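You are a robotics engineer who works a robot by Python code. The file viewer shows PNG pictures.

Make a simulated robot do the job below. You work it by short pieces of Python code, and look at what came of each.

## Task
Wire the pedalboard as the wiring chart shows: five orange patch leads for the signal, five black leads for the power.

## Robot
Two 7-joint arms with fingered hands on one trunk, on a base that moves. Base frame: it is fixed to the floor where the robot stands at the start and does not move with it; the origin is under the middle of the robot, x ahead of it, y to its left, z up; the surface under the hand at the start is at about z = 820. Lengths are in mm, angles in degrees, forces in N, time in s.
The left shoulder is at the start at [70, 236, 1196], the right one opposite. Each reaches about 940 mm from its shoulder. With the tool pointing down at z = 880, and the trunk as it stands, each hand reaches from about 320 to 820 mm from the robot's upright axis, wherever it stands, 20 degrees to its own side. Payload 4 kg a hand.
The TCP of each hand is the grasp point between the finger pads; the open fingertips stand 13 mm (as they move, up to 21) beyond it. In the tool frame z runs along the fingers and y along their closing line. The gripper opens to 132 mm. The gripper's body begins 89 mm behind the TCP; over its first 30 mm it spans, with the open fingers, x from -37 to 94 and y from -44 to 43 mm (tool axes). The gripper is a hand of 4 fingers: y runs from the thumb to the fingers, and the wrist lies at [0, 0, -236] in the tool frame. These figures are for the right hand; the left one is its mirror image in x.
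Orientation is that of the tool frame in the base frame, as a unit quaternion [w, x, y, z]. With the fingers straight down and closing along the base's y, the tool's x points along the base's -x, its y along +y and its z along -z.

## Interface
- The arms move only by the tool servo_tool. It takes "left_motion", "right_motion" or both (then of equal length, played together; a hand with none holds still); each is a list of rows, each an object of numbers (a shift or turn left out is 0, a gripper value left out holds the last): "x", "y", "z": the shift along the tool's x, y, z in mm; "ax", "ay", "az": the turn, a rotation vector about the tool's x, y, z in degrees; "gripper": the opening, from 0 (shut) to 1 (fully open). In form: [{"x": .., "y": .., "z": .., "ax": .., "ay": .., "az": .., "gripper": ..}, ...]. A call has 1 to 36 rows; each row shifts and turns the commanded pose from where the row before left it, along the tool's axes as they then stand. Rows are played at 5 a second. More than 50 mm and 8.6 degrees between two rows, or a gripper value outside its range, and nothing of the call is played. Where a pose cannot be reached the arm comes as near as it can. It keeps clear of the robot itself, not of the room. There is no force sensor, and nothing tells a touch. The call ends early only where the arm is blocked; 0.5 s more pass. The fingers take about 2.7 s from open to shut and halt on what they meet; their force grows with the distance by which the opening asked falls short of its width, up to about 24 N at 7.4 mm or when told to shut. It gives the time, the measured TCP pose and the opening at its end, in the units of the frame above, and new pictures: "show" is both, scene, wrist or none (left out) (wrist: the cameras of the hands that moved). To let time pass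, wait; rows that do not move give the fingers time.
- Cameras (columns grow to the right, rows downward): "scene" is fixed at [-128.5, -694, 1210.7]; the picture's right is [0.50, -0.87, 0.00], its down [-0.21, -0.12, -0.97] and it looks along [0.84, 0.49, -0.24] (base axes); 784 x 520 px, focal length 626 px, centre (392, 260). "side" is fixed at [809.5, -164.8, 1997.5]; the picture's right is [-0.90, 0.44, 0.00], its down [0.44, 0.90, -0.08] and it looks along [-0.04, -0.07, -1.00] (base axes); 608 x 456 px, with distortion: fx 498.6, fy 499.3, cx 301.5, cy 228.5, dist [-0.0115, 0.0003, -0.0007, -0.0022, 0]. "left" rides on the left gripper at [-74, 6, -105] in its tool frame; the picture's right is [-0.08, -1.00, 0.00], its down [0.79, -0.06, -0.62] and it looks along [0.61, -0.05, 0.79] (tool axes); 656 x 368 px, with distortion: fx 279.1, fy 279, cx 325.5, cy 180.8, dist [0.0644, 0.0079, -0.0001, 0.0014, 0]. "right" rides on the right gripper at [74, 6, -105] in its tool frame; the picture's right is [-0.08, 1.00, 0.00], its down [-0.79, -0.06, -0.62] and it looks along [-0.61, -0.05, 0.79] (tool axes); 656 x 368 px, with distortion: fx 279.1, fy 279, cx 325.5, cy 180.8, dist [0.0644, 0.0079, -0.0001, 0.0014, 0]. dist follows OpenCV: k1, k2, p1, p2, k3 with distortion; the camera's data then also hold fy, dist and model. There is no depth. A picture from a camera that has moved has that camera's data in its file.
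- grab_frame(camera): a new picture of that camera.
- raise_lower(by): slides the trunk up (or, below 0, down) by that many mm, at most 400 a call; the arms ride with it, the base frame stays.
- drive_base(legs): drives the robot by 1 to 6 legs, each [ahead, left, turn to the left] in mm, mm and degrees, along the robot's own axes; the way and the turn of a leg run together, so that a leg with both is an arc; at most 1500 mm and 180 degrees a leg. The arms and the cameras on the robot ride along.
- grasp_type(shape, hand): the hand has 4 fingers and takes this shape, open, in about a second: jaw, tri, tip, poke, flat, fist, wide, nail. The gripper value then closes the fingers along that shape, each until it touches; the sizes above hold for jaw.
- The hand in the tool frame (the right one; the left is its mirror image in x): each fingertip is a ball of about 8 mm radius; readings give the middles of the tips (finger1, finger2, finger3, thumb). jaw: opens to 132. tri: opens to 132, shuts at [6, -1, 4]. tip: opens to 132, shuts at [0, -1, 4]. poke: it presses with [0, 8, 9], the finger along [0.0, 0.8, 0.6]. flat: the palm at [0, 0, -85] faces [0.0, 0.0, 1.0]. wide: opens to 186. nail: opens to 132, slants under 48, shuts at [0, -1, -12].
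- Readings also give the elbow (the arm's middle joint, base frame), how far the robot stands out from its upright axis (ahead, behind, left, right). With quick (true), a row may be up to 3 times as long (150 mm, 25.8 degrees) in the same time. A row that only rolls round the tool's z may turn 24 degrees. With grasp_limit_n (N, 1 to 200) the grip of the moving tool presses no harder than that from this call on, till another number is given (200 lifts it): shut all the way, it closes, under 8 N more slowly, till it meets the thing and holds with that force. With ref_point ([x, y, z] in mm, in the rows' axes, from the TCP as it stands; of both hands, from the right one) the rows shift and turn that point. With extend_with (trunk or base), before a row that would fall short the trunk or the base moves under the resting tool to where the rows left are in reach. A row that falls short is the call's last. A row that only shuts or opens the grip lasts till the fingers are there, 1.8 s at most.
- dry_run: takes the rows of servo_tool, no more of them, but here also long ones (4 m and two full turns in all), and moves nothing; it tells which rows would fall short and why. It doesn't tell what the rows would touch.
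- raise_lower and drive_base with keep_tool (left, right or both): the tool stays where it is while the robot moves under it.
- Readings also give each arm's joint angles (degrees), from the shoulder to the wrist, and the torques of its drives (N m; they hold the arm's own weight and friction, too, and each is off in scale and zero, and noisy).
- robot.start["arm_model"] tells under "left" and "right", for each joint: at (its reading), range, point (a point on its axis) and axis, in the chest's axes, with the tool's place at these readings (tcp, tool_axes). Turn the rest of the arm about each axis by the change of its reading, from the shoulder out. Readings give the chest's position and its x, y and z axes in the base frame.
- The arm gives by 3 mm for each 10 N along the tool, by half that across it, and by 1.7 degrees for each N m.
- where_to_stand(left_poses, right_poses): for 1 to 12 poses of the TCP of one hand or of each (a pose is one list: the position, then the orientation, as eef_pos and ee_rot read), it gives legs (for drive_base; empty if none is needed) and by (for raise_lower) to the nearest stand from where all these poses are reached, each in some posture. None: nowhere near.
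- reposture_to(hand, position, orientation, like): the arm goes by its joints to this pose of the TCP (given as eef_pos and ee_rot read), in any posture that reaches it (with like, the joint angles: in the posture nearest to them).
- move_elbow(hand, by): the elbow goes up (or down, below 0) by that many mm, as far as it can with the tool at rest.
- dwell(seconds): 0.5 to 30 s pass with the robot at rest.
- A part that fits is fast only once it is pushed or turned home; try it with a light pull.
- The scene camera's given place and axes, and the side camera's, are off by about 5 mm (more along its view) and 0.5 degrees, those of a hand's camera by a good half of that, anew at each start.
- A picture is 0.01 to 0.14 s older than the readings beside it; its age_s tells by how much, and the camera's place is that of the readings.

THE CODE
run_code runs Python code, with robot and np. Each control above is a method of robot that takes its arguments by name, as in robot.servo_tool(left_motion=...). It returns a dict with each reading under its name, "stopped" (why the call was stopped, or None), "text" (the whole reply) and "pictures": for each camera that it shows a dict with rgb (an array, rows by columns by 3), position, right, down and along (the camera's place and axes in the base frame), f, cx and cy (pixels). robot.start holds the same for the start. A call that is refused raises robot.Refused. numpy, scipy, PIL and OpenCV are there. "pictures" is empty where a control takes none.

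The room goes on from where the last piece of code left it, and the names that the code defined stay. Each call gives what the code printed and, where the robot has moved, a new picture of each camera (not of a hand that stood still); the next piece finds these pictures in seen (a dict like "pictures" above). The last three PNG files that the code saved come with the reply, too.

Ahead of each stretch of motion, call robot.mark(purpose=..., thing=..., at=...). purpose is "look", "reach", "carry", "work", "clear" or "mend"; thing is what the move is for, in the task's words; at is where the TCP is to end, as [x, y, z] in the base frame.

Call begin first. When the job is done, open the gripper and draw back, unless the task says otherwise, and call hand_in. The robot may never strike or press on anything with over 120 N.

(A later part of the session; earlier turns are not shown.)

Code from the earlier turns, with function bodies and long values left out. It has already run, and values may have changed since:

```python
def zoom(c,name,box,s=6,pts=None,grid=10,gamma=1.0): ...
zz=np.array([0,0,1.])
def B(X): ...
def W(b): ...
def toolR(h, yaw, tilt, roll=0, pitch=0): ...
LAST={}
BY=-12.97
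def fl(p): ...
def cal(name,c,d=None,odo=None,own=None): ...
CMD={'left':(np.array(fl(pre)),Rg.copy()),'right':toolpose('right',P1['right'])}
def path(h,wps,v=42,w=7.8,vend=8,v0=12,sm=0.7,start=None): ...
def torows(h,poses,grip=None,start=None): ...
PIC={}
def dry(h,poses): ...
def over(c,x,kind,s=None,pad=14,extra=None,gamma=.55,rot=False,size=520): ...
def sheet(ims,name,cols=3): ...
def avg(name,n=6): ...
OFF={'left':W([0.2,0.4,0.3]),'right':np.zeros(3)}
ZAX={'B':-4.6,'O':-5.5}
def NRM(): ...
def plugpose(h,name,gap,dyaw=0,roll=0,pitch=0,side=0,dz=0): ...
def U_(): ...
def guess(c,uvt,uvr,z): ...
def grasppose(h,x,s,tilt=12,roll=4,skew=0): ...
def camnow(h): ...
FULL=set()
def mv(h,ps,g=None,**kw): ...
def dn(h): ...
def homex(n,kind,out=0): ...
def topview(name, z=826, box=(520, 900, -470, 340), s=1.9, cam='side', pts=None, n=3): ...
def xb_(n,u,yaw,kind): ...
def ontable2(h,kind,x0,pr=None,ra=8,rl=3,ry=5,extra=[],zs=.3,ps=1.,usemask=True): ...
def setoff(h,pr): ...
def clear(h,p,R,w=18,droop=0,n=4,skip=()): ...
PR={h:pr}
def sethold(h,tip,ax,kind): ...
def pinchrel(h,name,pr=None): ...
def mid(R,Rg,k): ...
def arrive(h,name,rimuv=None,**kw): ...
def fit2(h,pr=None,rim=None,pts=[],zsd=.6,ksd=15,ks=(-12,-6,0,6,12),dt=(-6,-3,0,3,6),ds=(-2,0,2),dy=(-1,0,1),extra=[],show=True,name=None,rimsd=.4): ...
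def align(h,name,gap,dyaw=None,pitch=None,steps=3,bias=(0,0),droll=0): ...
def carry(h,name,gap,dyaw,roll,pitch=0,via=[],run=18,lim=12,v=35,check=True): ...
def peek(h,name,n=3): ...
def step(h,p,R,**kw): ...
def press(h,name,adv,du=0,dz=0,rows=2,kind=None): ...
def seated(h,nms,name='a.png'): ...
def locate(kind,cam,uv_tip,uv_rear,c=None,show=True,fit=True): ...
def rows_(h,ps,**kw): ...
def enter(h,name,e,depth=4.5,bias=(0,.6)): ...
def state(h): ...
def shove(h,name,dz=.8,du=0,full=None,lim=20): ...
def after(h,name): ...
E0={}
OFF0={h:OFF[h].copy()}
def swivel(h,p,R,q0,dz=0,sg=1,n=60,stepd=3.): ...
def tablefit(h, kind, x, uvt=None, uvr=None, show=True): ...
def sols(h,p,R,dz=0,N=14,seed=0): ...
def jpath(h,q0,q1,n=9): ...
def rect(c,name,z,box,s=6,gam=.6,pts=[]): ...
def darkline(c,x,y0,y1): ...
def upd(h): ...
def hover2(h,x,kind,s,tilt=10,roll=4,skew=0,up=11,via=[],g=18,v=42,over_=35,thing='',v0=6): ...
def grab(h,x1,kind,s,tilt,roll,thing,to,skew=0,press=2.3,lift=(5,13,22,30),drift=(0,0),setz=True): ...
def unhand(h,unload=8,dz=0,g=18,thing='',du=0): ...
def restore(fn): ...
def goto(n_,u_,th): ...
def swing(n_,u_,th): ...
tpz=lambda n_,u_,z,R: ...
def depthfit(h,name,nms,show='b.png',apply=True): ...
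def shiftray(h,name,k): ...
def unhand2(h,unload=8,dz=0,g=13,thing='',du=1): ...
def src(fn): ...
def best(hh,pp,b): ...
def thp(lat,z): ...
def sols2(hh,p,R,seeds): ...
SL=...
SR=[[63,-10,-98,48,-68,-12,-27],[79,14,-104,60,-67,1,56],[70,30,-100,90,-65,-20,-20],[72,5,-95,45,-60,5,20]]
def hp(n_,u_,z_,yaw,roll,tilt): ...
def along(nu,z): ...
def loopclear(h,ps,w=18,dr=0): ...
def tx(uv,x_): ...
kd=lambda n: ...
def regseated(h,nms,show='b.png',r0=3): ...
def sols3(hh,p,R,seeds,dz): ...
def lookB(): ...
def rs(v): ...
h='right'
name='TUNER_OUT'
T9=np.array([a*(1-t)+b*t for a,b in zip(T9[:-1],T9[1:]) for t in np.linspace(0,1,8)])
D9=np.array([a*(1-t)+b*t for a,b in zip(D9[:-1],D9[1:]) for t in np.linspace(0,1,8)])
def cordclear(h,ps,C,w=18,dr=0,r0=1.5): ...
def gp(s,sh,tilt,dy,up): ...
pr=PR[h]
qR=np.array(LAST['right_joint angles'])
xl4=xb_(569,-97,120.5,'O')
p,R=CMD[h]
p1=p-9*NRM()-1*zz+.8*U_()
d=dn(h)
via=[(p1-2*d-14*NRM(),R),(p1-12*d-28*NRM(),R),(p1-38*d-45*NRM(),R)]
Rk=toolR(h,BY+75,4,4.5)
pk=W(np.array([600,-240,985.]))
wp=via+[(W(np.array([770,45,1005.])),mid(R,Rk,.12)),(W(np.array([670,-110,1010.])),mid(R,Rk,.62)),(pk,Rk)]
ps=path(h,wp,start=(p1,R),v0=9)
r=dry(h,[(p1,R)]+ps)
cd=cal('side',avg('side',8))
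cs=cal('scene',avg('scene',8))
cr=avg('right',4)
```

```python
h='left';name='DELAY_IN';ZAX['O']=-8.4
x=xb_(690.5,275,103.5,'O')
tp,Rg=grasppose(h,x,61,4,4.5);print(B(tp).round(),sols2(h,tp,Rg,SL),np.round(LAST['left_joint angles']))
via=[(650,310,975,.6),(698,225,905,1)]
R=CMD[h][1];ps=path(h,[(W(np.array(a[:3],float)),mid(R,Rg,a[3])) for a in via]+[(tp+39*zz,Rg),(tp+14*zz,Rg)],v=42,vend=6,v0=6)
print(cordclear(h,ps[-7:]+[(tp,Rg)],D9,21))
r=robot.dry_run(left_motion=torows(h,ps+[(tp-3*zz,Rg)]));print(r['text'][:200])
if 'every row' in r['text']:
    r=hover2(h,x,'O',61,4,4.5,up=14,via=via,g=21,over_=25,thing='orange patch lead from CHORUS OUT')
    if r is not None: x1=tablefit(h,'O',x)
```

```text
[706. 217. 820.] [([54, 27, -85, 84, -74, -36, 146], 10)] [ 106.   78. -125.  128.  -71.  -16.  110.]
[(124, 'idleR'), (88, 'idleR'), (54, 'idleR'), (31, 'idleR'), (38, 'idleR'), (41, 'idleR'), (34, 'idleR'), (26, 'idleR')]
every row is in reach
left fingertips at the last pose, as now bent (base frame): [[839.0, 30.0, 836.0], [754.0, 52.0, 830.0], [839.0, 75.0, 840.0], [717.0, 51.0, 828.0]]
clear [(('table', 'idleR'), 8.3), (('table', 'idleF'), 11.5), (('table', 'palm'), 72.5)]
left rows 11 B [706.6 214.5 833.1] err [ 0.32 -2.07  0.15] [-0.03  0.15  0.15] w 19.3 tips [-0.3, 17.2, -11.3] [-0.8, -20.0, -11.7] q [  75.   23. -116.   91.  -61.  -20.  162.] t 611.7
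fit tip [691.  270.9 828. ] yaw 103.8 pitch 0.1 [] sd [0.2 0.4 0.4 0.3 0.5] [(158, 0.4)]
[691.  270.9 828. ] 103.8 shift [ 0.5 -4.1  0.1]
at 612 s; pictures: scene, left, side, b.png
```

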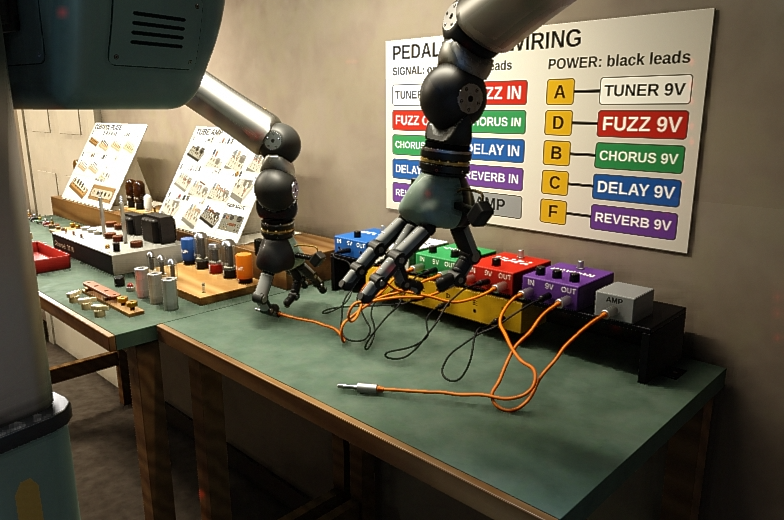

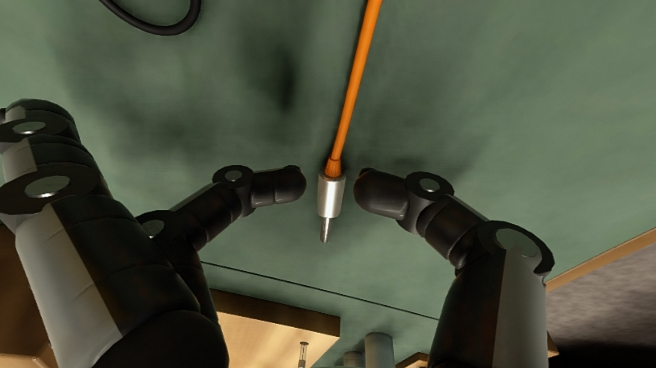

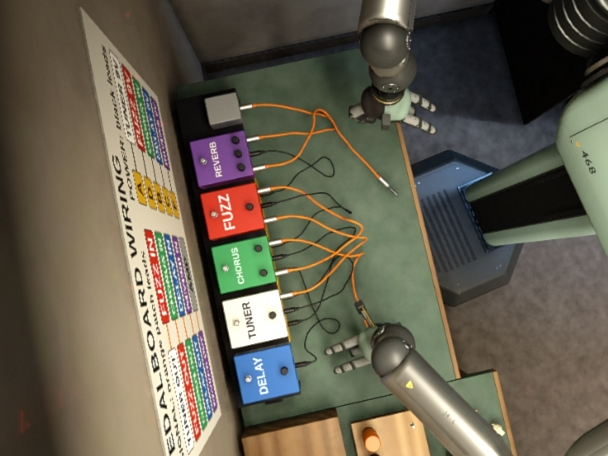

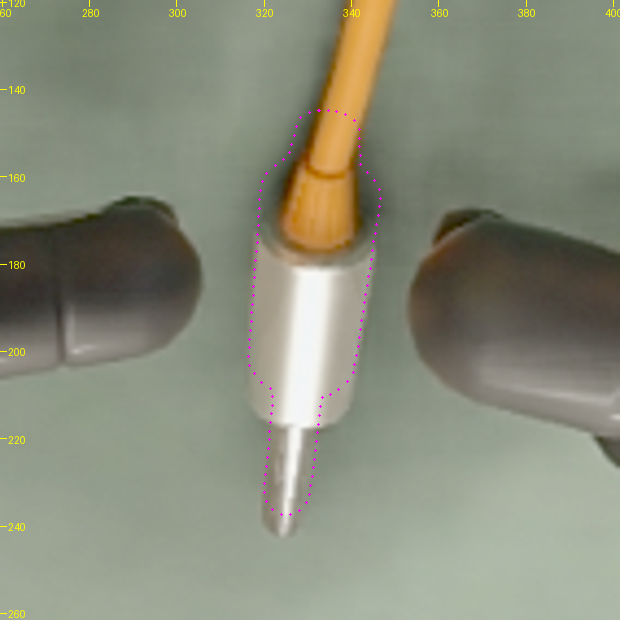

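```python
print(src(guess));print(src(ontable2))
x1=tablefit(h,'O',x,uvt=(324.2,239),uvr=(335,158))
```

```text
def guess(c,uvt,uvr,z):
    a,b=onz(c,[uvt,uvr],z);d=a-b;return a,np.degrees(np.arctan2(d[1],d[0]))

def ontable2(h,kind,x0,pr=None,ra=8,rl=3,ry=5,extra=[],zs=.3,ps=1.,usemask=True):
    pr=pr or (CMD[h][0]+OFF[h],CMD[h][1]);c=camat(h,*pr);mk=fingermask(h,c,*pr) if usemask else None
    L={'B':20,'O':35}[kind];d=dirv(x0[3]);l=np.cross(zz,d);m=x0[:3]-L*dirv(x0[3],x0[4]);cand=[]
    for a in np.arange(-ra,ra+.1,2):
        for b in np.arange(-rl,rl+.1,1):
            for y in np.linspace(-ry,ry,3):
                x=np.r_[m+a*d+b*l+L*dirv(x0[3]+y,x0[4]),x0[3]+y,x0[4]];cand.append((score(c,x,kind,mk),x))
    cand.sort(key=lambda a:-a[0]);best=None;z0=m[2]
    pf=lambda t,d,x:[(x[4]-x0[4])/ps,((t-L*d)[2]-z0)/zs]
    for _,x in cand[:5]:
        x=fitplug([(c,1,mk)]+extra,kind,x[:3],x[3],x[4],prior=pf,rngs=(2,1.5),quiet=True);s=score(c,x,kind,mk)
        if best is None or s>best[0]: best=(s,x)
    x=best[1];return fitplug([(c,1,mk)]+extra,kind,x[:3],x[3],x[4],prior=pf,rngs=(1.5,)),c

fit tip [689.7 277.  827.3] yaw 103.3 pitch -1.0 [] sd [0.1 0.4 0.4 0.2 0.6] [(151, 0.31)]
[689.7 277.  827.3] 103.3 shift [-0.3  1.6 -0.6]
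at 612 s; pictures: b.png
```

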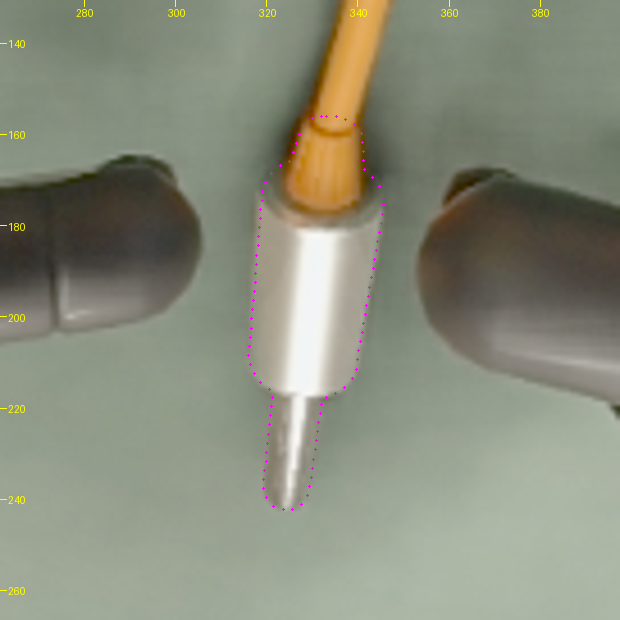

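```python
r=grab(h,x1,'O',61,4,4.5,'orange patch lead from CHORUS OUT','orange patch lead to DELAY IN',press=1.8,drift=(-.2,0))
```

```text
OFF [ 0.   0.  -0.1]
left rows 4 B [706.3 217.1 819.3] err [ 1.04 -1.41  1.57] [-0.08  0.08  0.25] w 19.6 tips [-0.3, 17.2, -11.3] [-0.8, -20.0, -11.7] q [  74.   23. -116.   89.  -59.  -20.  160.] t 612.6
[19.09, -0.39, 8.55, 1.86, 0.08, -0.64, -0.18]
left rows 1 B [706.6 217.  818.9] err [ 1.32 -1.47  1.16] [-0.08  0.02  0.28] w 6.1 tips [0.3, 8.8, -13.8] [0.5, -13.3, -13.8] q [  74.   23. -116.   88.  -59.  -20.  160.] t 614.1
left rows 4 B [700.5 218.8 847.7] err [1.29 0.27 0.02] [-0.1  -0.04  0.28] w 0.1 tips [0.1, 7.0, -11.0] [-0.2, -10.6, -12.4] q [  76.   25. -115.   94.  -63.  -20.  163.] t 615.4
at 615 s; pictures: scene, left, side, a.png
```

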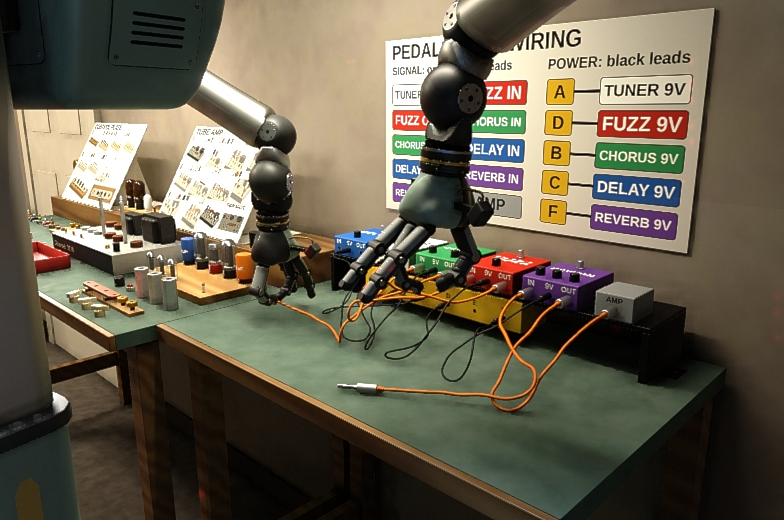

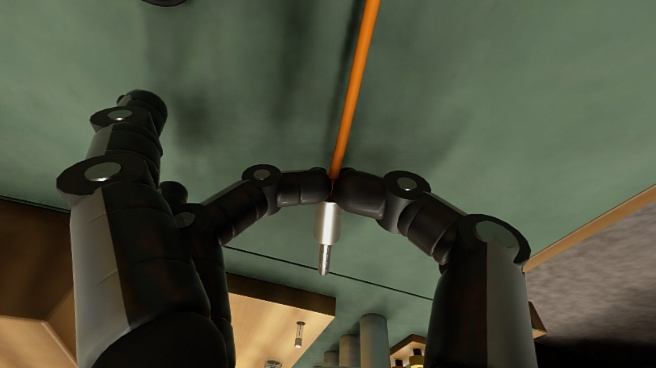

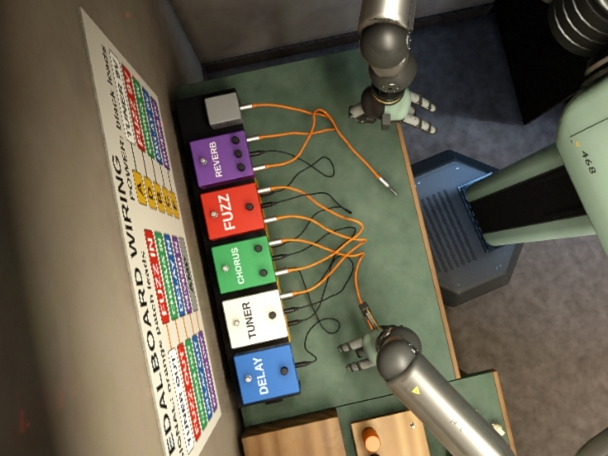

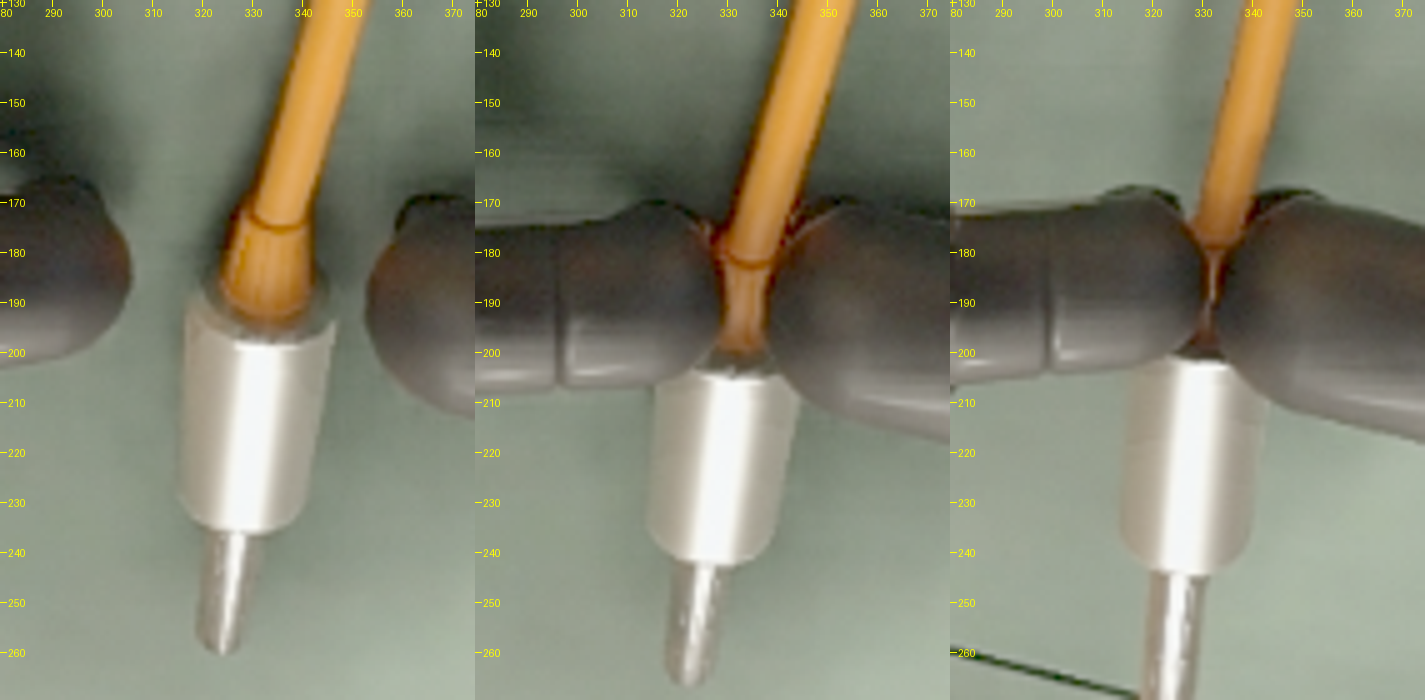

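```python
sethold(h,[64,0,-14],[-2.0,-8.4],'O');OFF[h]=np.array([0,0,0.])
PIC[h]=avg(h,3);PR[h]=(CMD[h][0]+OFF[h],CMD[h][1])
xh=fit2(h,rim=(331,201.8),ks=(-3,0,3),dt=(-4,-2,0,2,4),ds=(-2,0,2),dy=(-.7,0,.7),zsd=.4,ksd=5,rimsd=.7)
for roll in(12,16,20,24):
    tp,Rg=plugpose(h,name,14,-1,roll,-.5);print(roll,B(tp).round(1),sols2(h,tp+43*NRM(),Rg,SL),clear(h,tp+43*NRM(),Rg,0,1),clear(h,tp+43*NRM(),Rg,0,2,2),cordclear(h,[(tp+k*NRM(),Rg) for k in(0,20,43)],D9,1,2),cordclear(h,[(tp+k*NRM(),Rg) for k in(0,20,43)],T9,1,2))
```

```text
fit tip [681.9 278.7 864. ] yaw 103.8 pitch 7.3 [] sd [0.1 0.5 0.5 0.3 0.4] [(119, 0.24)]
 in hand: tip [ 63.6  -1.7 -12.1] s 63.7 axis [-1.7 -8.4] tilt -3.3 skew -0.0 priors [-0.  -0.1 -0.   0.1]
12 [809.8 247.8 914.5] [([80, 15, -108, 47, -67, 19, 23], 17)] [(('pedals', 'idleF'), 2.9), (('DELAY_9V', 'finger'), 5.0), (('knobs', 'idleF'), 9.2), (('deck', 'idleF'), 22.5)] [(('pedals', 'idleF'), 2.3), (('DELAY_9V', 'finger'), 5.0)] [(27, 'idleF'), (15, 'finger'), (7, 'finger')] [(62, 'idleF'), (60, 'idleF'), (63, 'idleF')]
16 [809.8 247.2 914.8] [([79, 17, -107, 46, -66, 22, 21], 18)] [(('pedals', 'idleF'), 3.8), (('DELAY_9V', 'finger'), 7.2), (('knobs', 'idleF'), 9.8), (('pedals', 'finger'), 23.7)] [(('pedals', 'idleF'), 3.0), (('DELAY_9V', 'finger'), 7.2)] [(29, 'finger'), (17, 'finger'), (9, 'finger')] [(63, 'idleF'), (61, 'idleF'), (64, 'idleF')]
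20 [809.8 246.7 915.1] [([78, 17, -107, 45, -64, 27, 19], 20)] [(('pedals', 'idleF'), 4.9), (('DELAY_9V', 'finger'), 9.3), (('knobs', 'idleF'), 10.6), (('pedals', 'finger'), 23.8)] [(('pedals', 'idleF'), 3.8), (('DELAY_9V', 'finger'), 9.3)] [(31, 'finger'), (19, 'finger'), (11, 'finger')] [(65, 'idleF'), (63, 'idleF'), (65, 'idleF')]
24 [809.8 246.2 915.4] [([78, 18, -108, 42, -63, 32, 18], 21)] [(('pedals', 'idleF'), 6.2), (('DELAY_9V', 'finger'), 11.0), (('knobs', 'idleF'), 11.5), (('pedals', 'finger'), 24.0)] [(('pedals', 'idleF'), 4.6), (('knobs', 'idleF'), 10.5)] [(32, 'finger'), (20, 'finger'), (13, 'finger')] [(68, 'idleF'), (65, 'idleF'), (68, 'idleF')]
at 615 s; pictures: a.png
```

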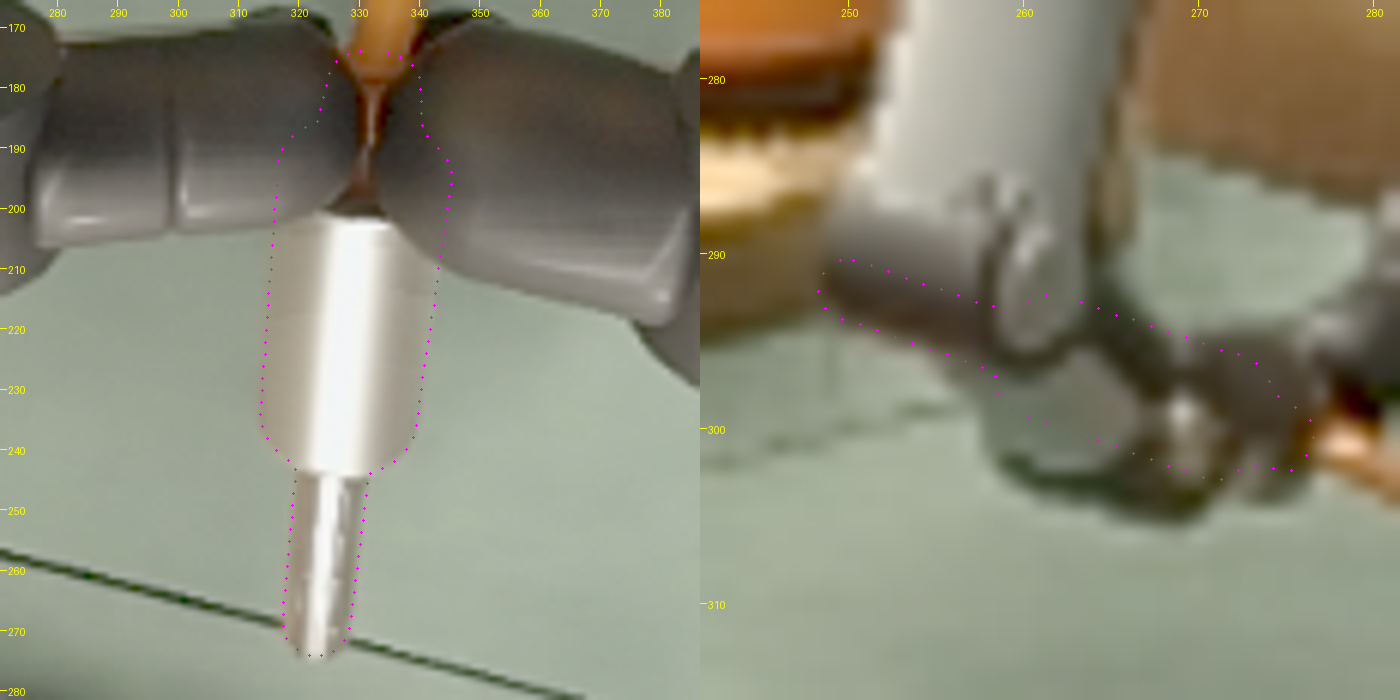

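```python
tp,Rg=plugpose(h,name,14,-1,18,-.5)
p,R=CMD[h];via=[(694,224,900,.14),(712,240,935,.52),(760,247,925,.93)]
ps=path(h,[(W(np.array(a[:3],float)),mid(R,Rg,a[3])) for a in via]+[(tp-18*NRM(),Rg),(tp,Rg)],v=32,vend=3.5,v0=8)
c1=cordclear(h,ps,D9,1,2);c2=cordclear(h,ps,T9,1,2);print(min(c1),min(c2))
if min(c1)[0]>8 and min(c2)[0]>8:
    robot.mark(purpose='carry',thing='orange patch lead to DELAY IN',at=tp.tolist())
    r=carry(h,name,14,-1,18,-.5,via=via,v=32)
    if r is not None: pr,xa=arrive(h,name)
```

```text
(30, 'finger') (64, 'idleF')
 clearance at home [(('pedals', 'idleF'), 4.4), (('DELAY_9V', 'finger'), 8.2), (('knobs', 'idleF'), 10.2), (('pedals', 'finger'), 23.7)]
left rows 17 B [812.3 248.8 915.2] err [2.5  1.85 0.23] [0.32 0.16 0.26] w 0.1 tips [0.0, 7.1, -10.2] [0.6, -9.5, -12.5] q [  89.   24. -126.   70.  -46.   27.   41.] t 619.8
 reg d [ 0.17  1.19 -0.08] [-0.    0.    0.02] res [('DELAY_IN', 0.0)]
 rim [330.1 201.9] [328. 202.] 30
 gap,side,up [13.84  1.22 -0.09] yaw -1.0 pitch -0.5
at 620 s; pictures: scene, left, side, a.png
```

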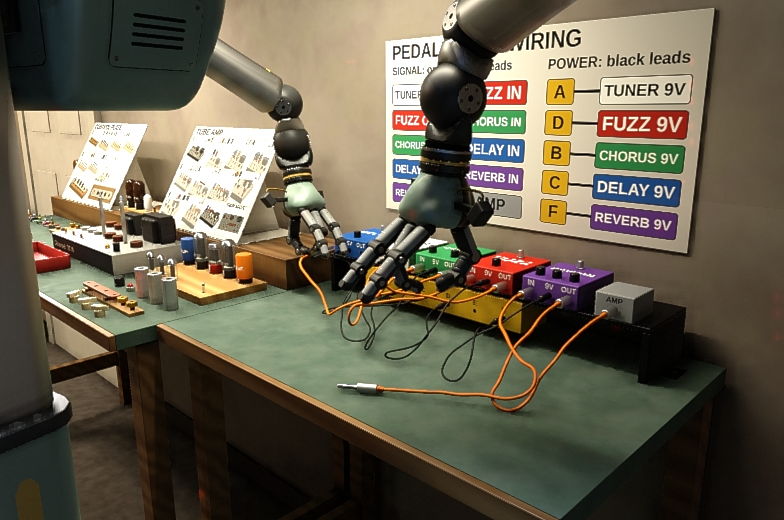

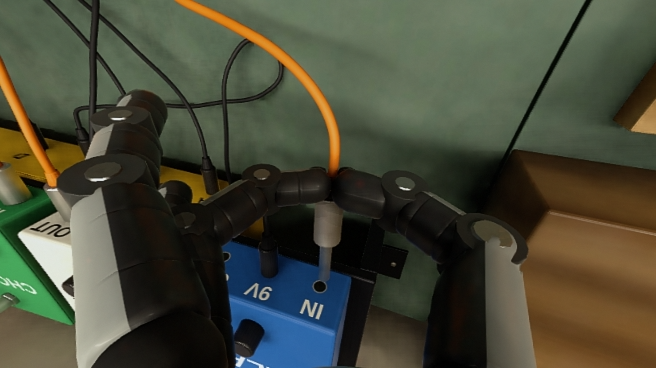

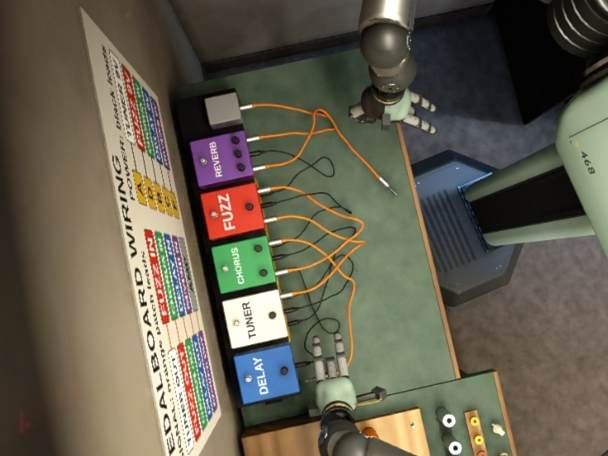

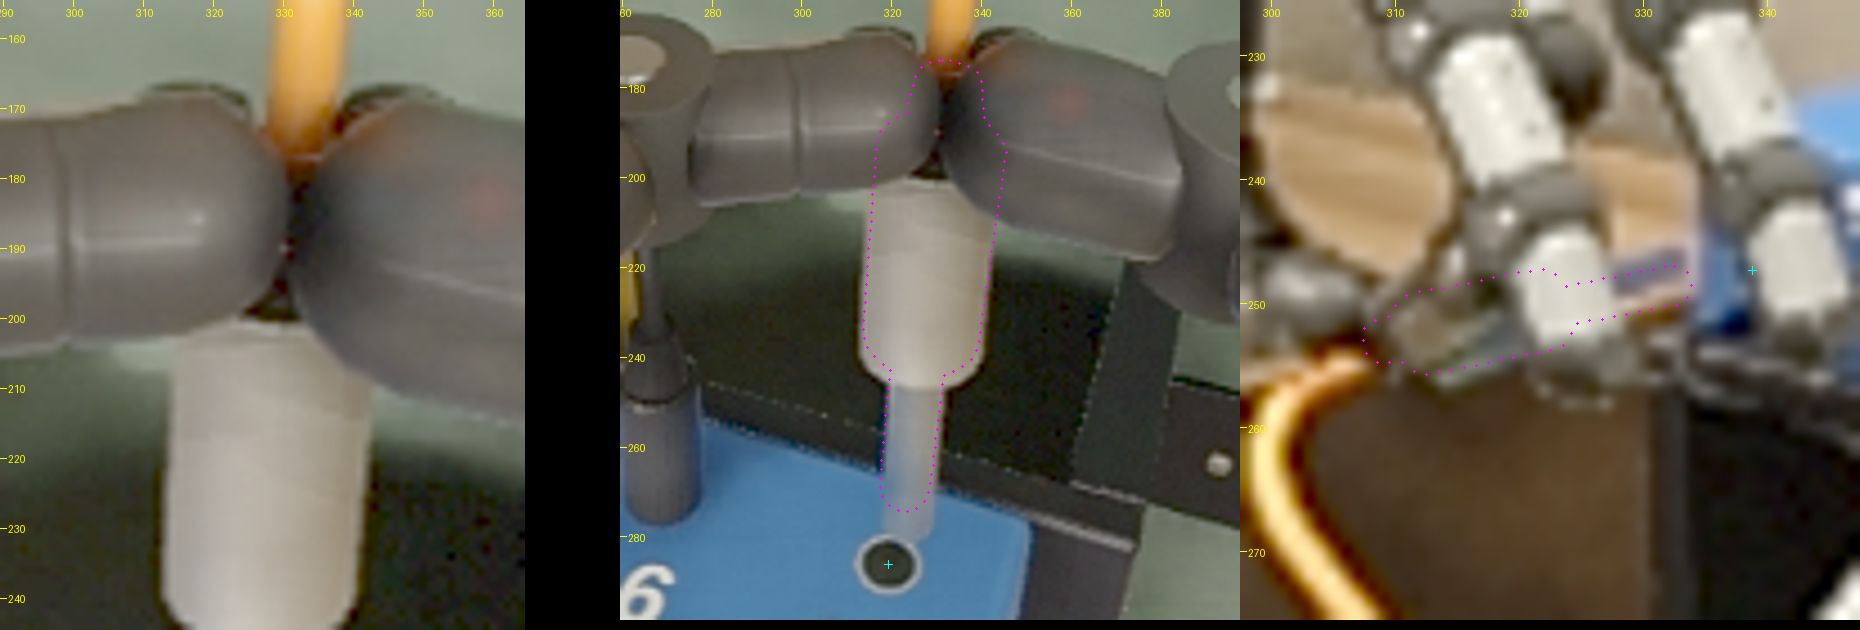

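```python
k=depthfit(h,name,['DELAY_9V','TUNER_OUT','A','CHORUS_IN'],apply=False)
xh=fit2(h,rim=(331,201.2),ks=(-2,0,2),dt=(-8,-6,-4,-2,0),ds=(-2,0,2),dy=(-.7,0,.7),zsd=.4,name=name,ksd=5,rimsd=.7)
print(B(np.array(LAST['left_eef_pos'])).round(1),B(PR[h][0]).round(1))
```

```text
best k each {'DELAY_9V': np.float64(1.0), 'TUNER_OUT': np.float64(3.0), 'A': np.float64(4.0), 'CHORUS_IN': np.float64(2.0)} sum 2.5
fit tip [873.7 252.4 927. ] yaw 0.6 pitch 3.9 [] sd [0.4 0.2 0.4 0.2 0.4] [(155, 0.17)]
 in hand: tip [ 62.5  -2.  -17.7] s 63.2 axis [-1.  -8.5] tilt -8.3 skew -0.9 priors [-0.4 -0.1 -0.2 -0.4]
 gap,side,up [14.47  3.19  5.17] yaw 1.4 pitch 3.9
[811.7 247.9 914.1] [810.  248.2 914.8]
at 620 s; pictures: b.png, a.png
```

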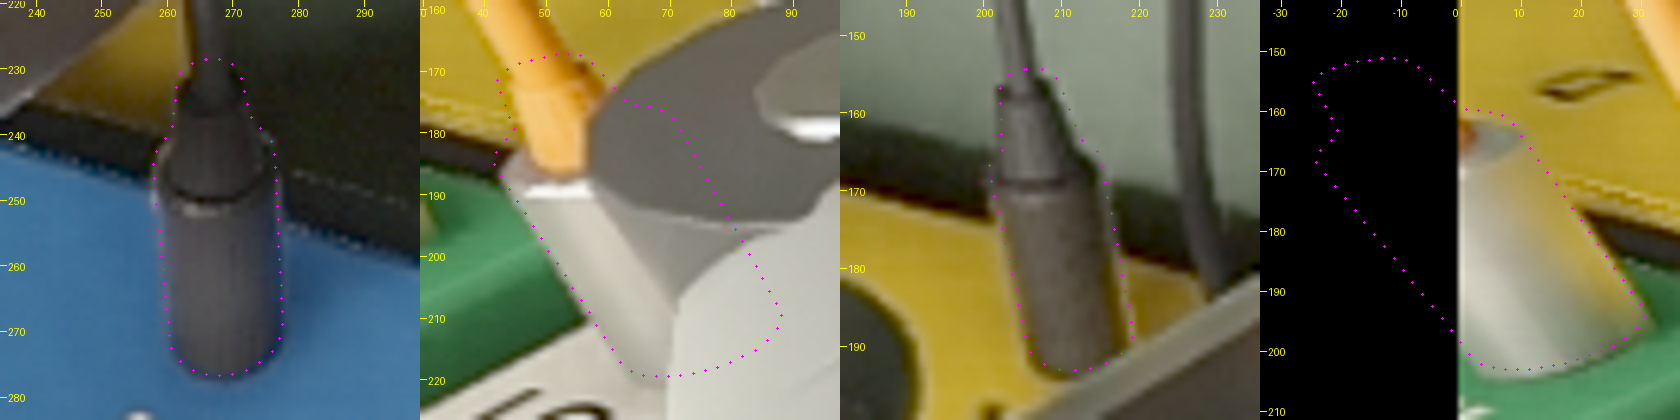

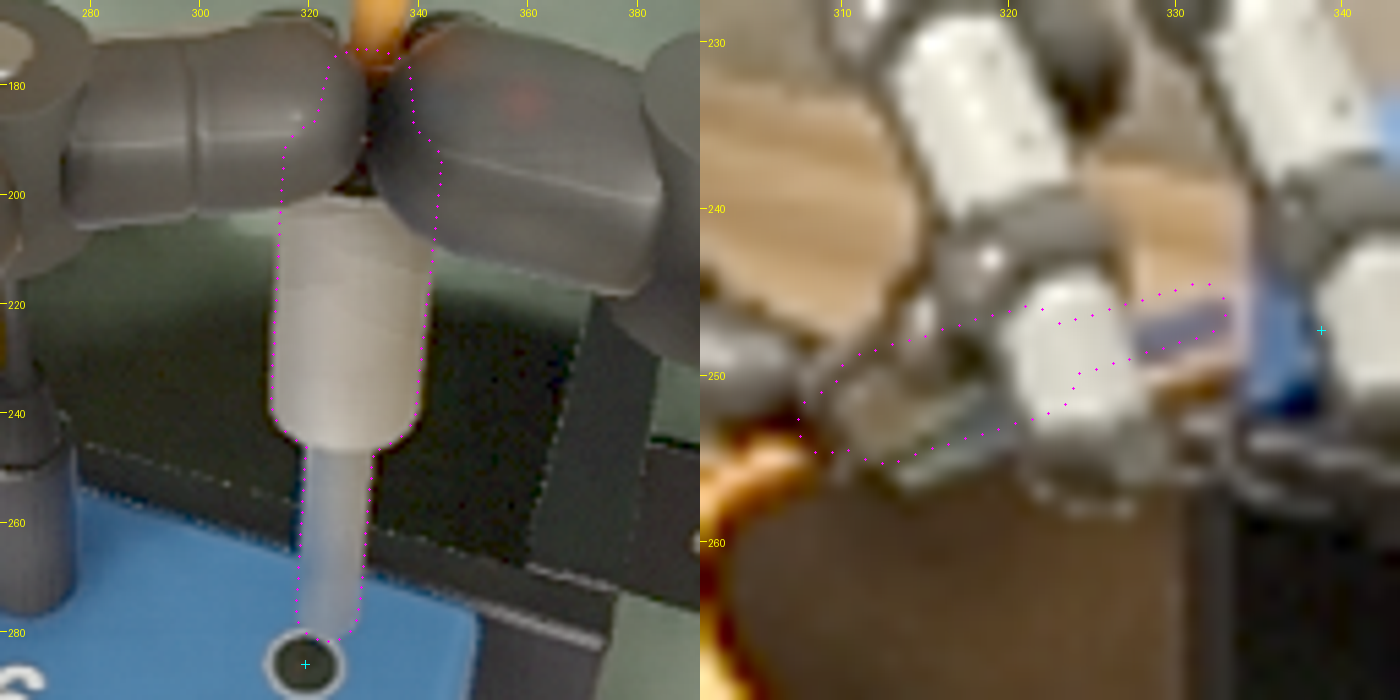

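```python
shiftray(h,name,1.8)
ps,cl=align(h,name,3.8,-.7,-.3,4,(0,.3))
r=robot.dry_run(**{h+'_motion':torows(h,ps+[(ps[-1][0]+42*NRM(),ps[-1][1])])});print(r['text'][:50])
if 'every row' in r['text'] and cl>0:
    mv(h,ps);pr,xa,e=peek(h,name)
```

```text
gap,side,up [13.01  2.93  4.15]
 clearance at home [(('pedals', 'idleF'), 3.2), (('DELAY_9V', 'finger'), 7.9), (('knobs', 'idleF'), 8.0), (('deck', 'idleF'), 21.8)]
every row is in reach
left fingertips at the last 
left rows 4 B [818.5 247.8 914.4] err [ 0.34  1.51 -1.47] [ 0.26 -0.13  0.24] w 0.1 tips [0.0, 7.1, -10.2] [0.6, -9.5, -12.5] q [  88.   18. -129.   61.  -49.   36.   37.] t 621.1
 no sockets seen
 target (array([0.2, 2. ]), 0.09277139466299396, 35, 0.91)
 reg d [-0.67 -0.37 -0.7 ] [ 0.    0.02 -0.01] res [('DELAY_IN', 0.0), ('DELAY_IN', 0.0), ('DELAY_IN', 0.0)]
 gap,side,up [ 4.46 -0.42 -0.42] yaw -0.7 pitch -0.3 pinch [67.7  0.4 -0.1] [24.99, -1.19, 8.17, -1.81, 0.04, -0.08, -0.08]
at 621 s; pictures: scene, left, side, a.png
```

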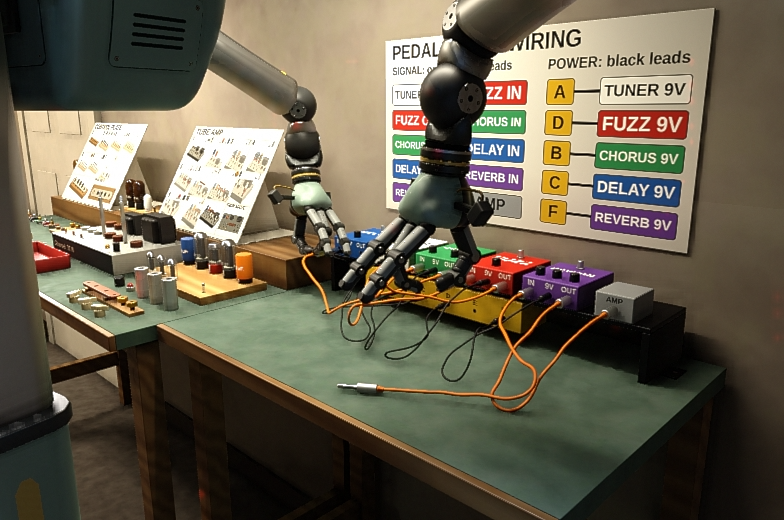

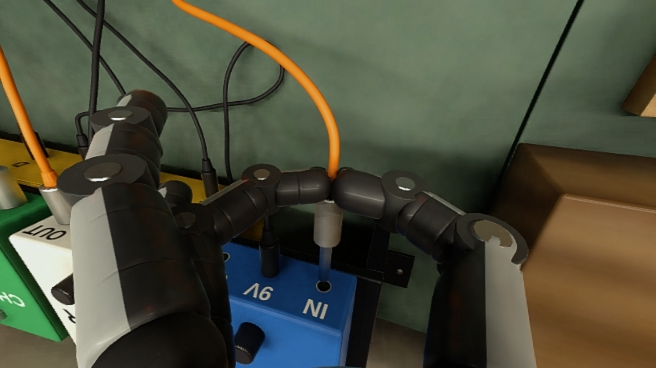

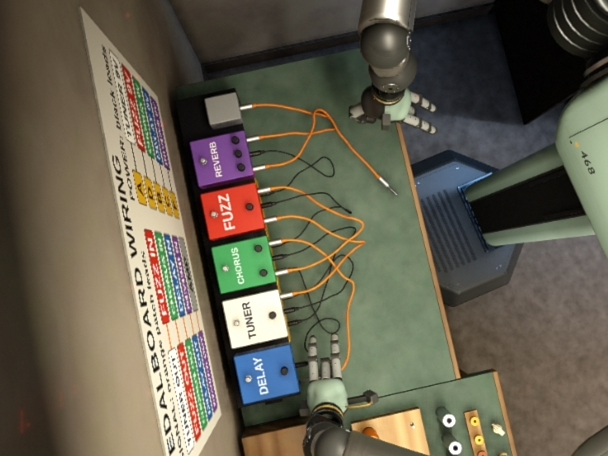

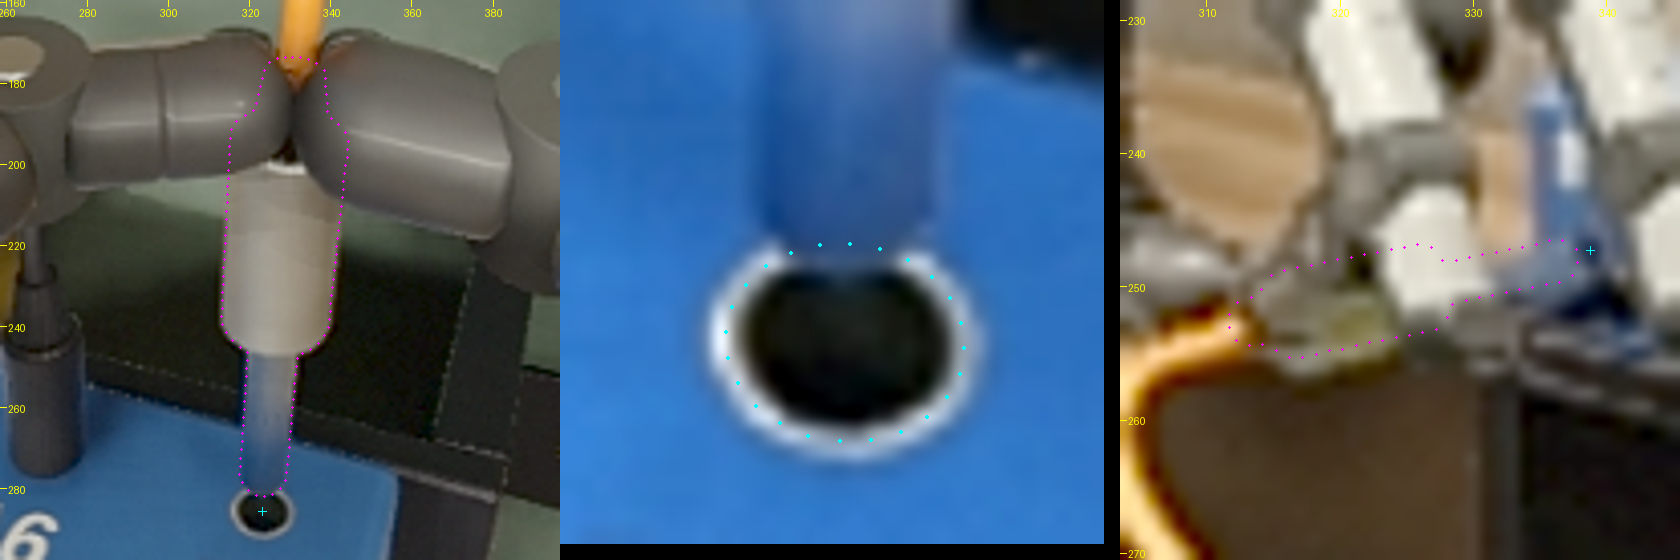

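```python
OFF0[h]=OFF[h].copy();d,lag,F=enter(h,name,e,depth=6,bias=(0,.5))
if d>3.5 and lag<3:
    ok=shove(h,name,dz=1.5,du=0);print(ok)
PIC[h]=avg(h,3)
zoom(PIC[h],'b.png',[230,130,450,330],5,gamma=.5,grid=20)
```

```text
depth 4.9 lag 1.1 lat [0.4 3.2] F [-0.1 -0.1 -1.1] 621.9
  depth 4.9 lag 1.1 lat [0.4 3.2] F [-0.1 -0.1 -1.1] 621.9
  depth 11.5 lag 3.5 lat [0.5 4.3] F [ 4.  -0.4 -0.4] 622.6
  depth 17.2 lag 6.8 lat [0.1 2.6] F [10.6 -0.1 -0.5] 623.8
  depth 29.9 lag 3.1 lat [-0.3  3.9] F [10.5  0.3  0.3] 624.6
  depth 30.1 lag 6.4 lat [-0.3  3.6] F [17.5  0.8 -0.6] 625.2
  depth 30.3 lag 8.7 lat [-0.2  3.6] F [21.   0.8 -1.6] 625.7
  at the stop
True
at 626 s; pictures: scene, left, side, b.png
```

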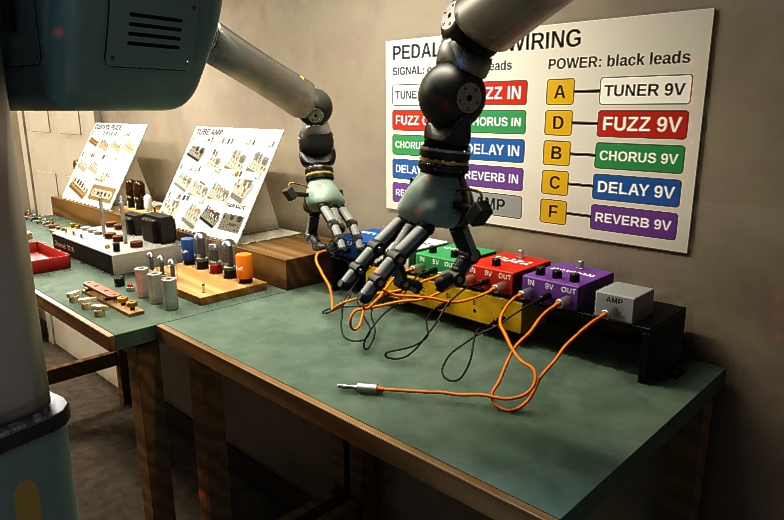

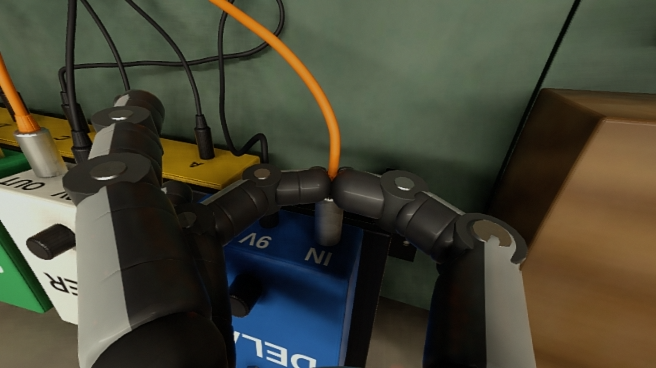

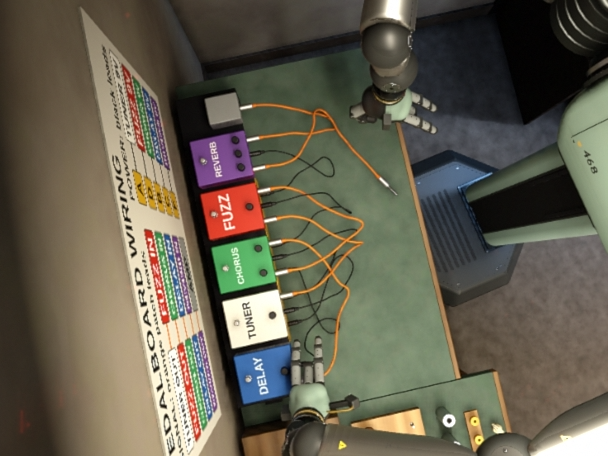

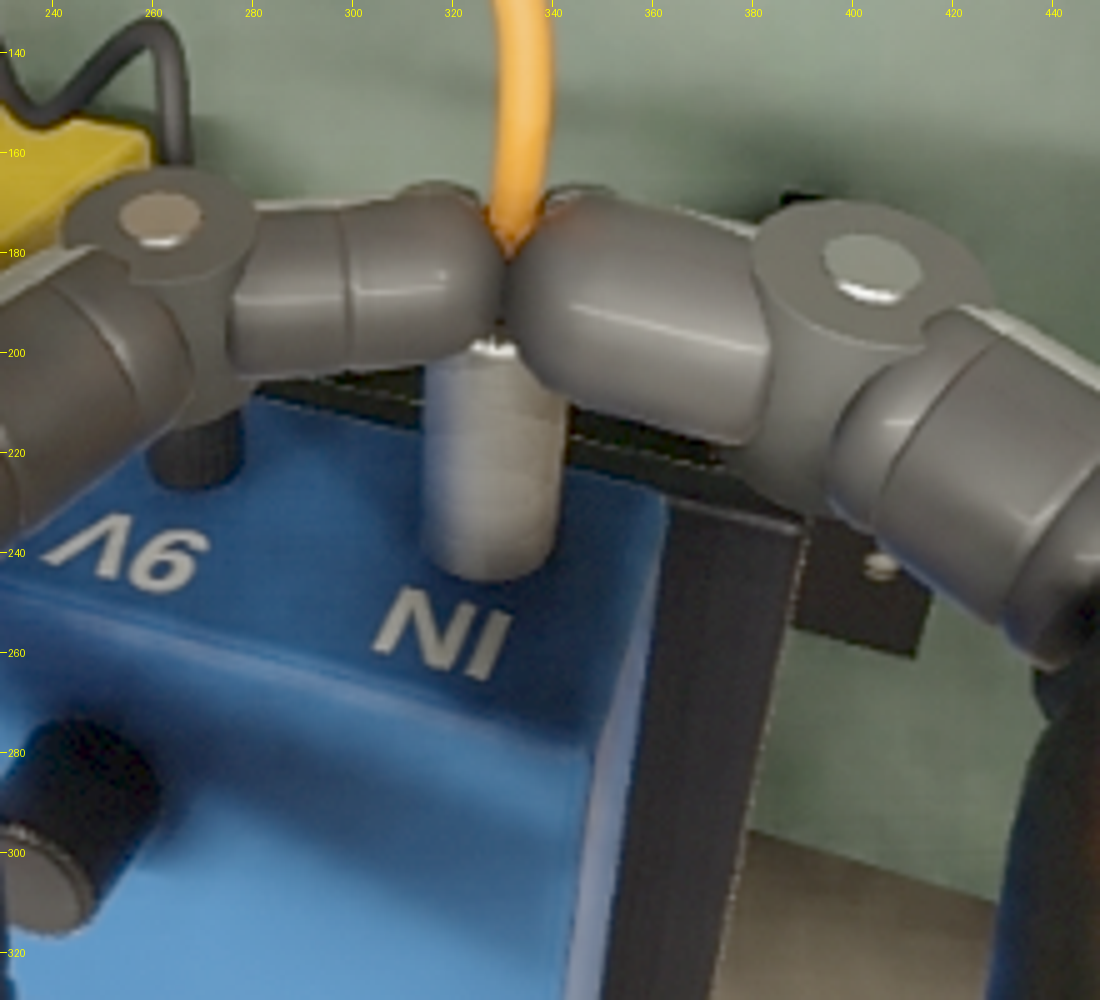

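```python
q=np.array(LAST[h+'_eef_pos']);OFF[h]=OFF0[h]+(q-E0[h][0])-(CMD[h][0]-E0[h][2]);PIC[h]=avg(h,5)
pr=regseated(h,['DELAY_9V','A','TUNER_OUT','C']);PR[h]=pr;setoff(h,pr);print('pinch',pinchrel(h,name).round(1))
c=camnow(h)
sheet([over(c,np.r_[homex(name,'O')[:3]-k*NRM(),homex(name,'O')[3:]],'Ob',size=520,pad=8,gamma=.6) for k in(0,2,4)],'a.png')
FULL.add(name)
print(clear(h,pr[0],pr[1],20,0,4),B(dn(h)).round(2))
qL=np.array(LAST['left_joint angles']);print(qL.round())
for n_,u_,z_,yw in[(620,440,1010,20),(600,460,1020,20),(560,480,1020,20),(560,520,1020,30)]:
    print(n_,u_,z_,sols2(h,W(np.array([n_,u_,z_*1.])),toolR(h,BY+yw,6,8),[qL]+SL))
```

```text
shift [ 0.65 -2.    0.  ] [-1.48  0.67 -1.28]
pinch [34.4  1.3  2.2]
[(('DELAY_IN', 'thumb'), 5.4), (('DELAY_IN', 'finger'), 5.4), (('DELAY_9V', 'finger'), 7.4), (('pedals', 'idleF'), 8.3)] [-0.   -0.31 -0.95]
[  86.    9. -134.   43.  -49.   47.   34.]
620 440 1010 [([78, 79, -90, 118, -70, -7, 48], 14)]
600 460 1020 [([75, 84, -87, 119, -71, -6, 45], 13)]
560 480 1020 [([63, 91, -77, 122, -68, -4, 40], 16), ([37, 92, -51, 123, -68, -4, 41], 16)]
560 520 1020 [([60, 94, -75, 118, -67, -3, 44], 17), ([28, 95, -45, 118, -64, -2, 45], 20)]
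at 626 s; pictures: b.png, a.png
```

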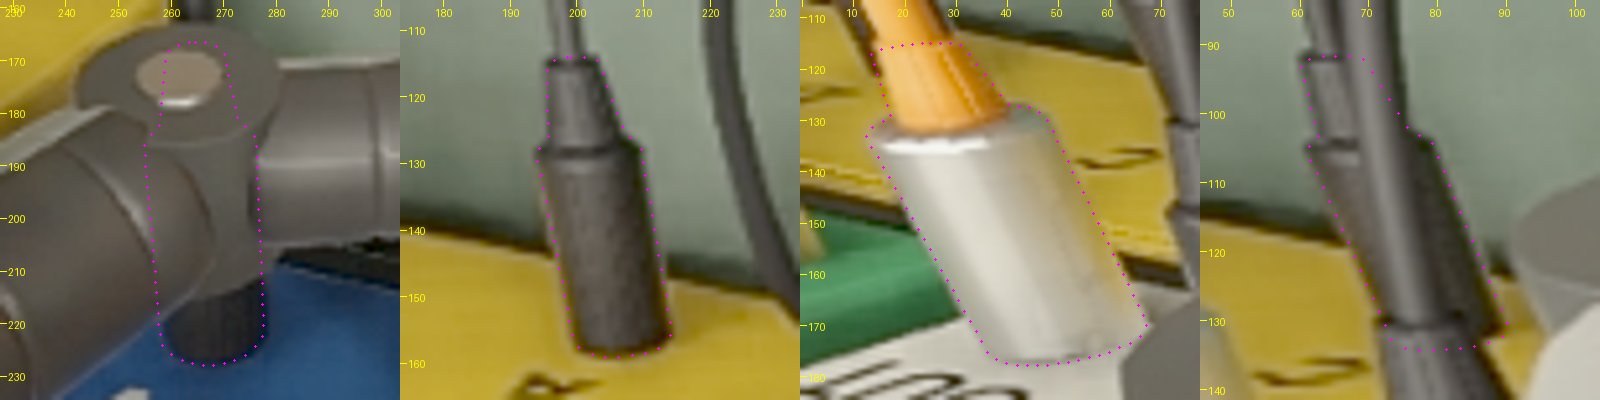

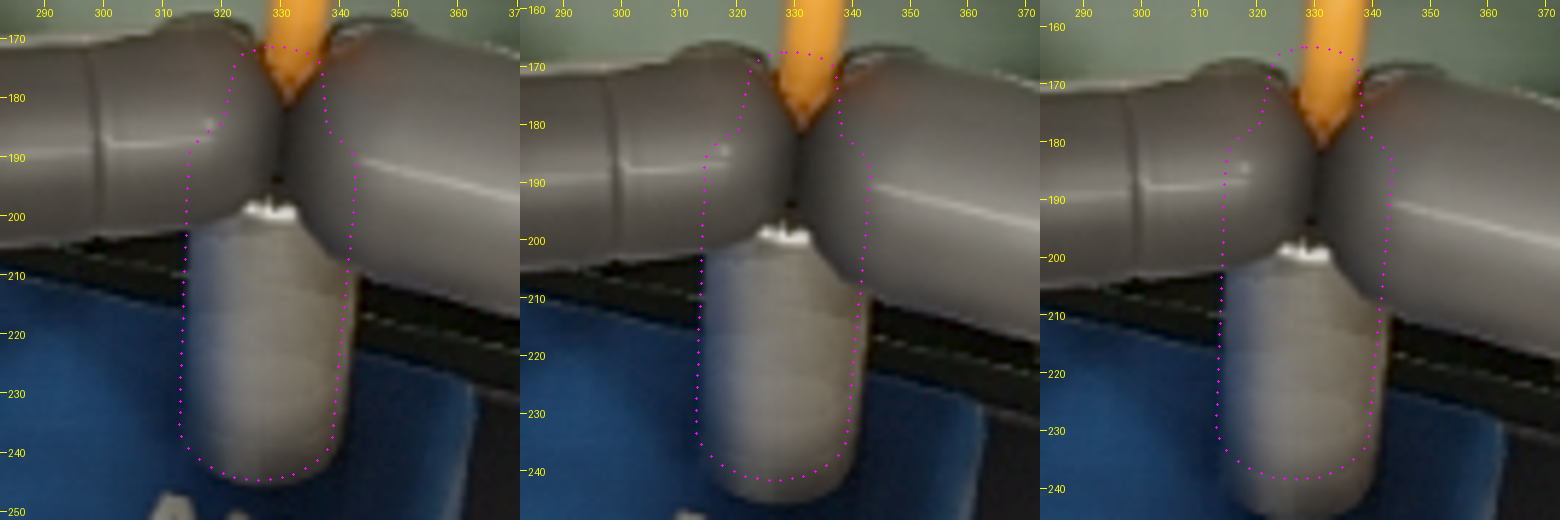

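```python
p,R=CMD[h];p1=p-9*NRM()-2*zz;d=dn(h)
via=[(p1-16*d-5*NRM(),R),(p1-32*d-28*NRM(),R)]
Rk=toolR(h,BY+15,6,8);pk=W(np.array([570,480,1030.]))
wp=via+[(W(np.array([745,300,1005.])),mid(R,Rk,.35)),(pk,Rk)]
ps=path(h,wp,start=(p1,R),v0=8)
r=dry(h,[(p1,R)]+ps)
if 'every row' in r['text']:
    v=unhand(h,9,-2,20,'orange patch lead in DELAY IN')
    robot.mark(purpose='clear',thing='orange patch lead in DELAY IN',at=pk.tolist())
    mv(h,ps,[20,20,20,20,80],grasp_limit_n=12)
    cd=cal('side',avg('side',6))
    rect(cd,'a.png',922,(760,920,-380,280),s=2.4)
    topview('b.png',box=(520,900,-400,360),s=2)
```

```text
dry 13 every row is in reach
left fingertips at the last pose, as now bent (base frame): [[644.0, 259.0, 1035.0], [663.0, 333.0, 1041.0], [690.0, 263.0, 1039.0], [662.0, 350.0, 1041.0]]
left rows 12 B [ 569.3  479.4 1027.4] err [-0.65 -0.61 -2.55] [ 0.13 -0.04  0.12] w 79.7 tips [0.1, 47.3, 5.3] [-0.2, -50.4, 2.6] q [ 107.   91. -119.  122.  -71.   -4.   36.] t 630.7
at 631 s; pictures: scene, left, side, a.png, b.png
```

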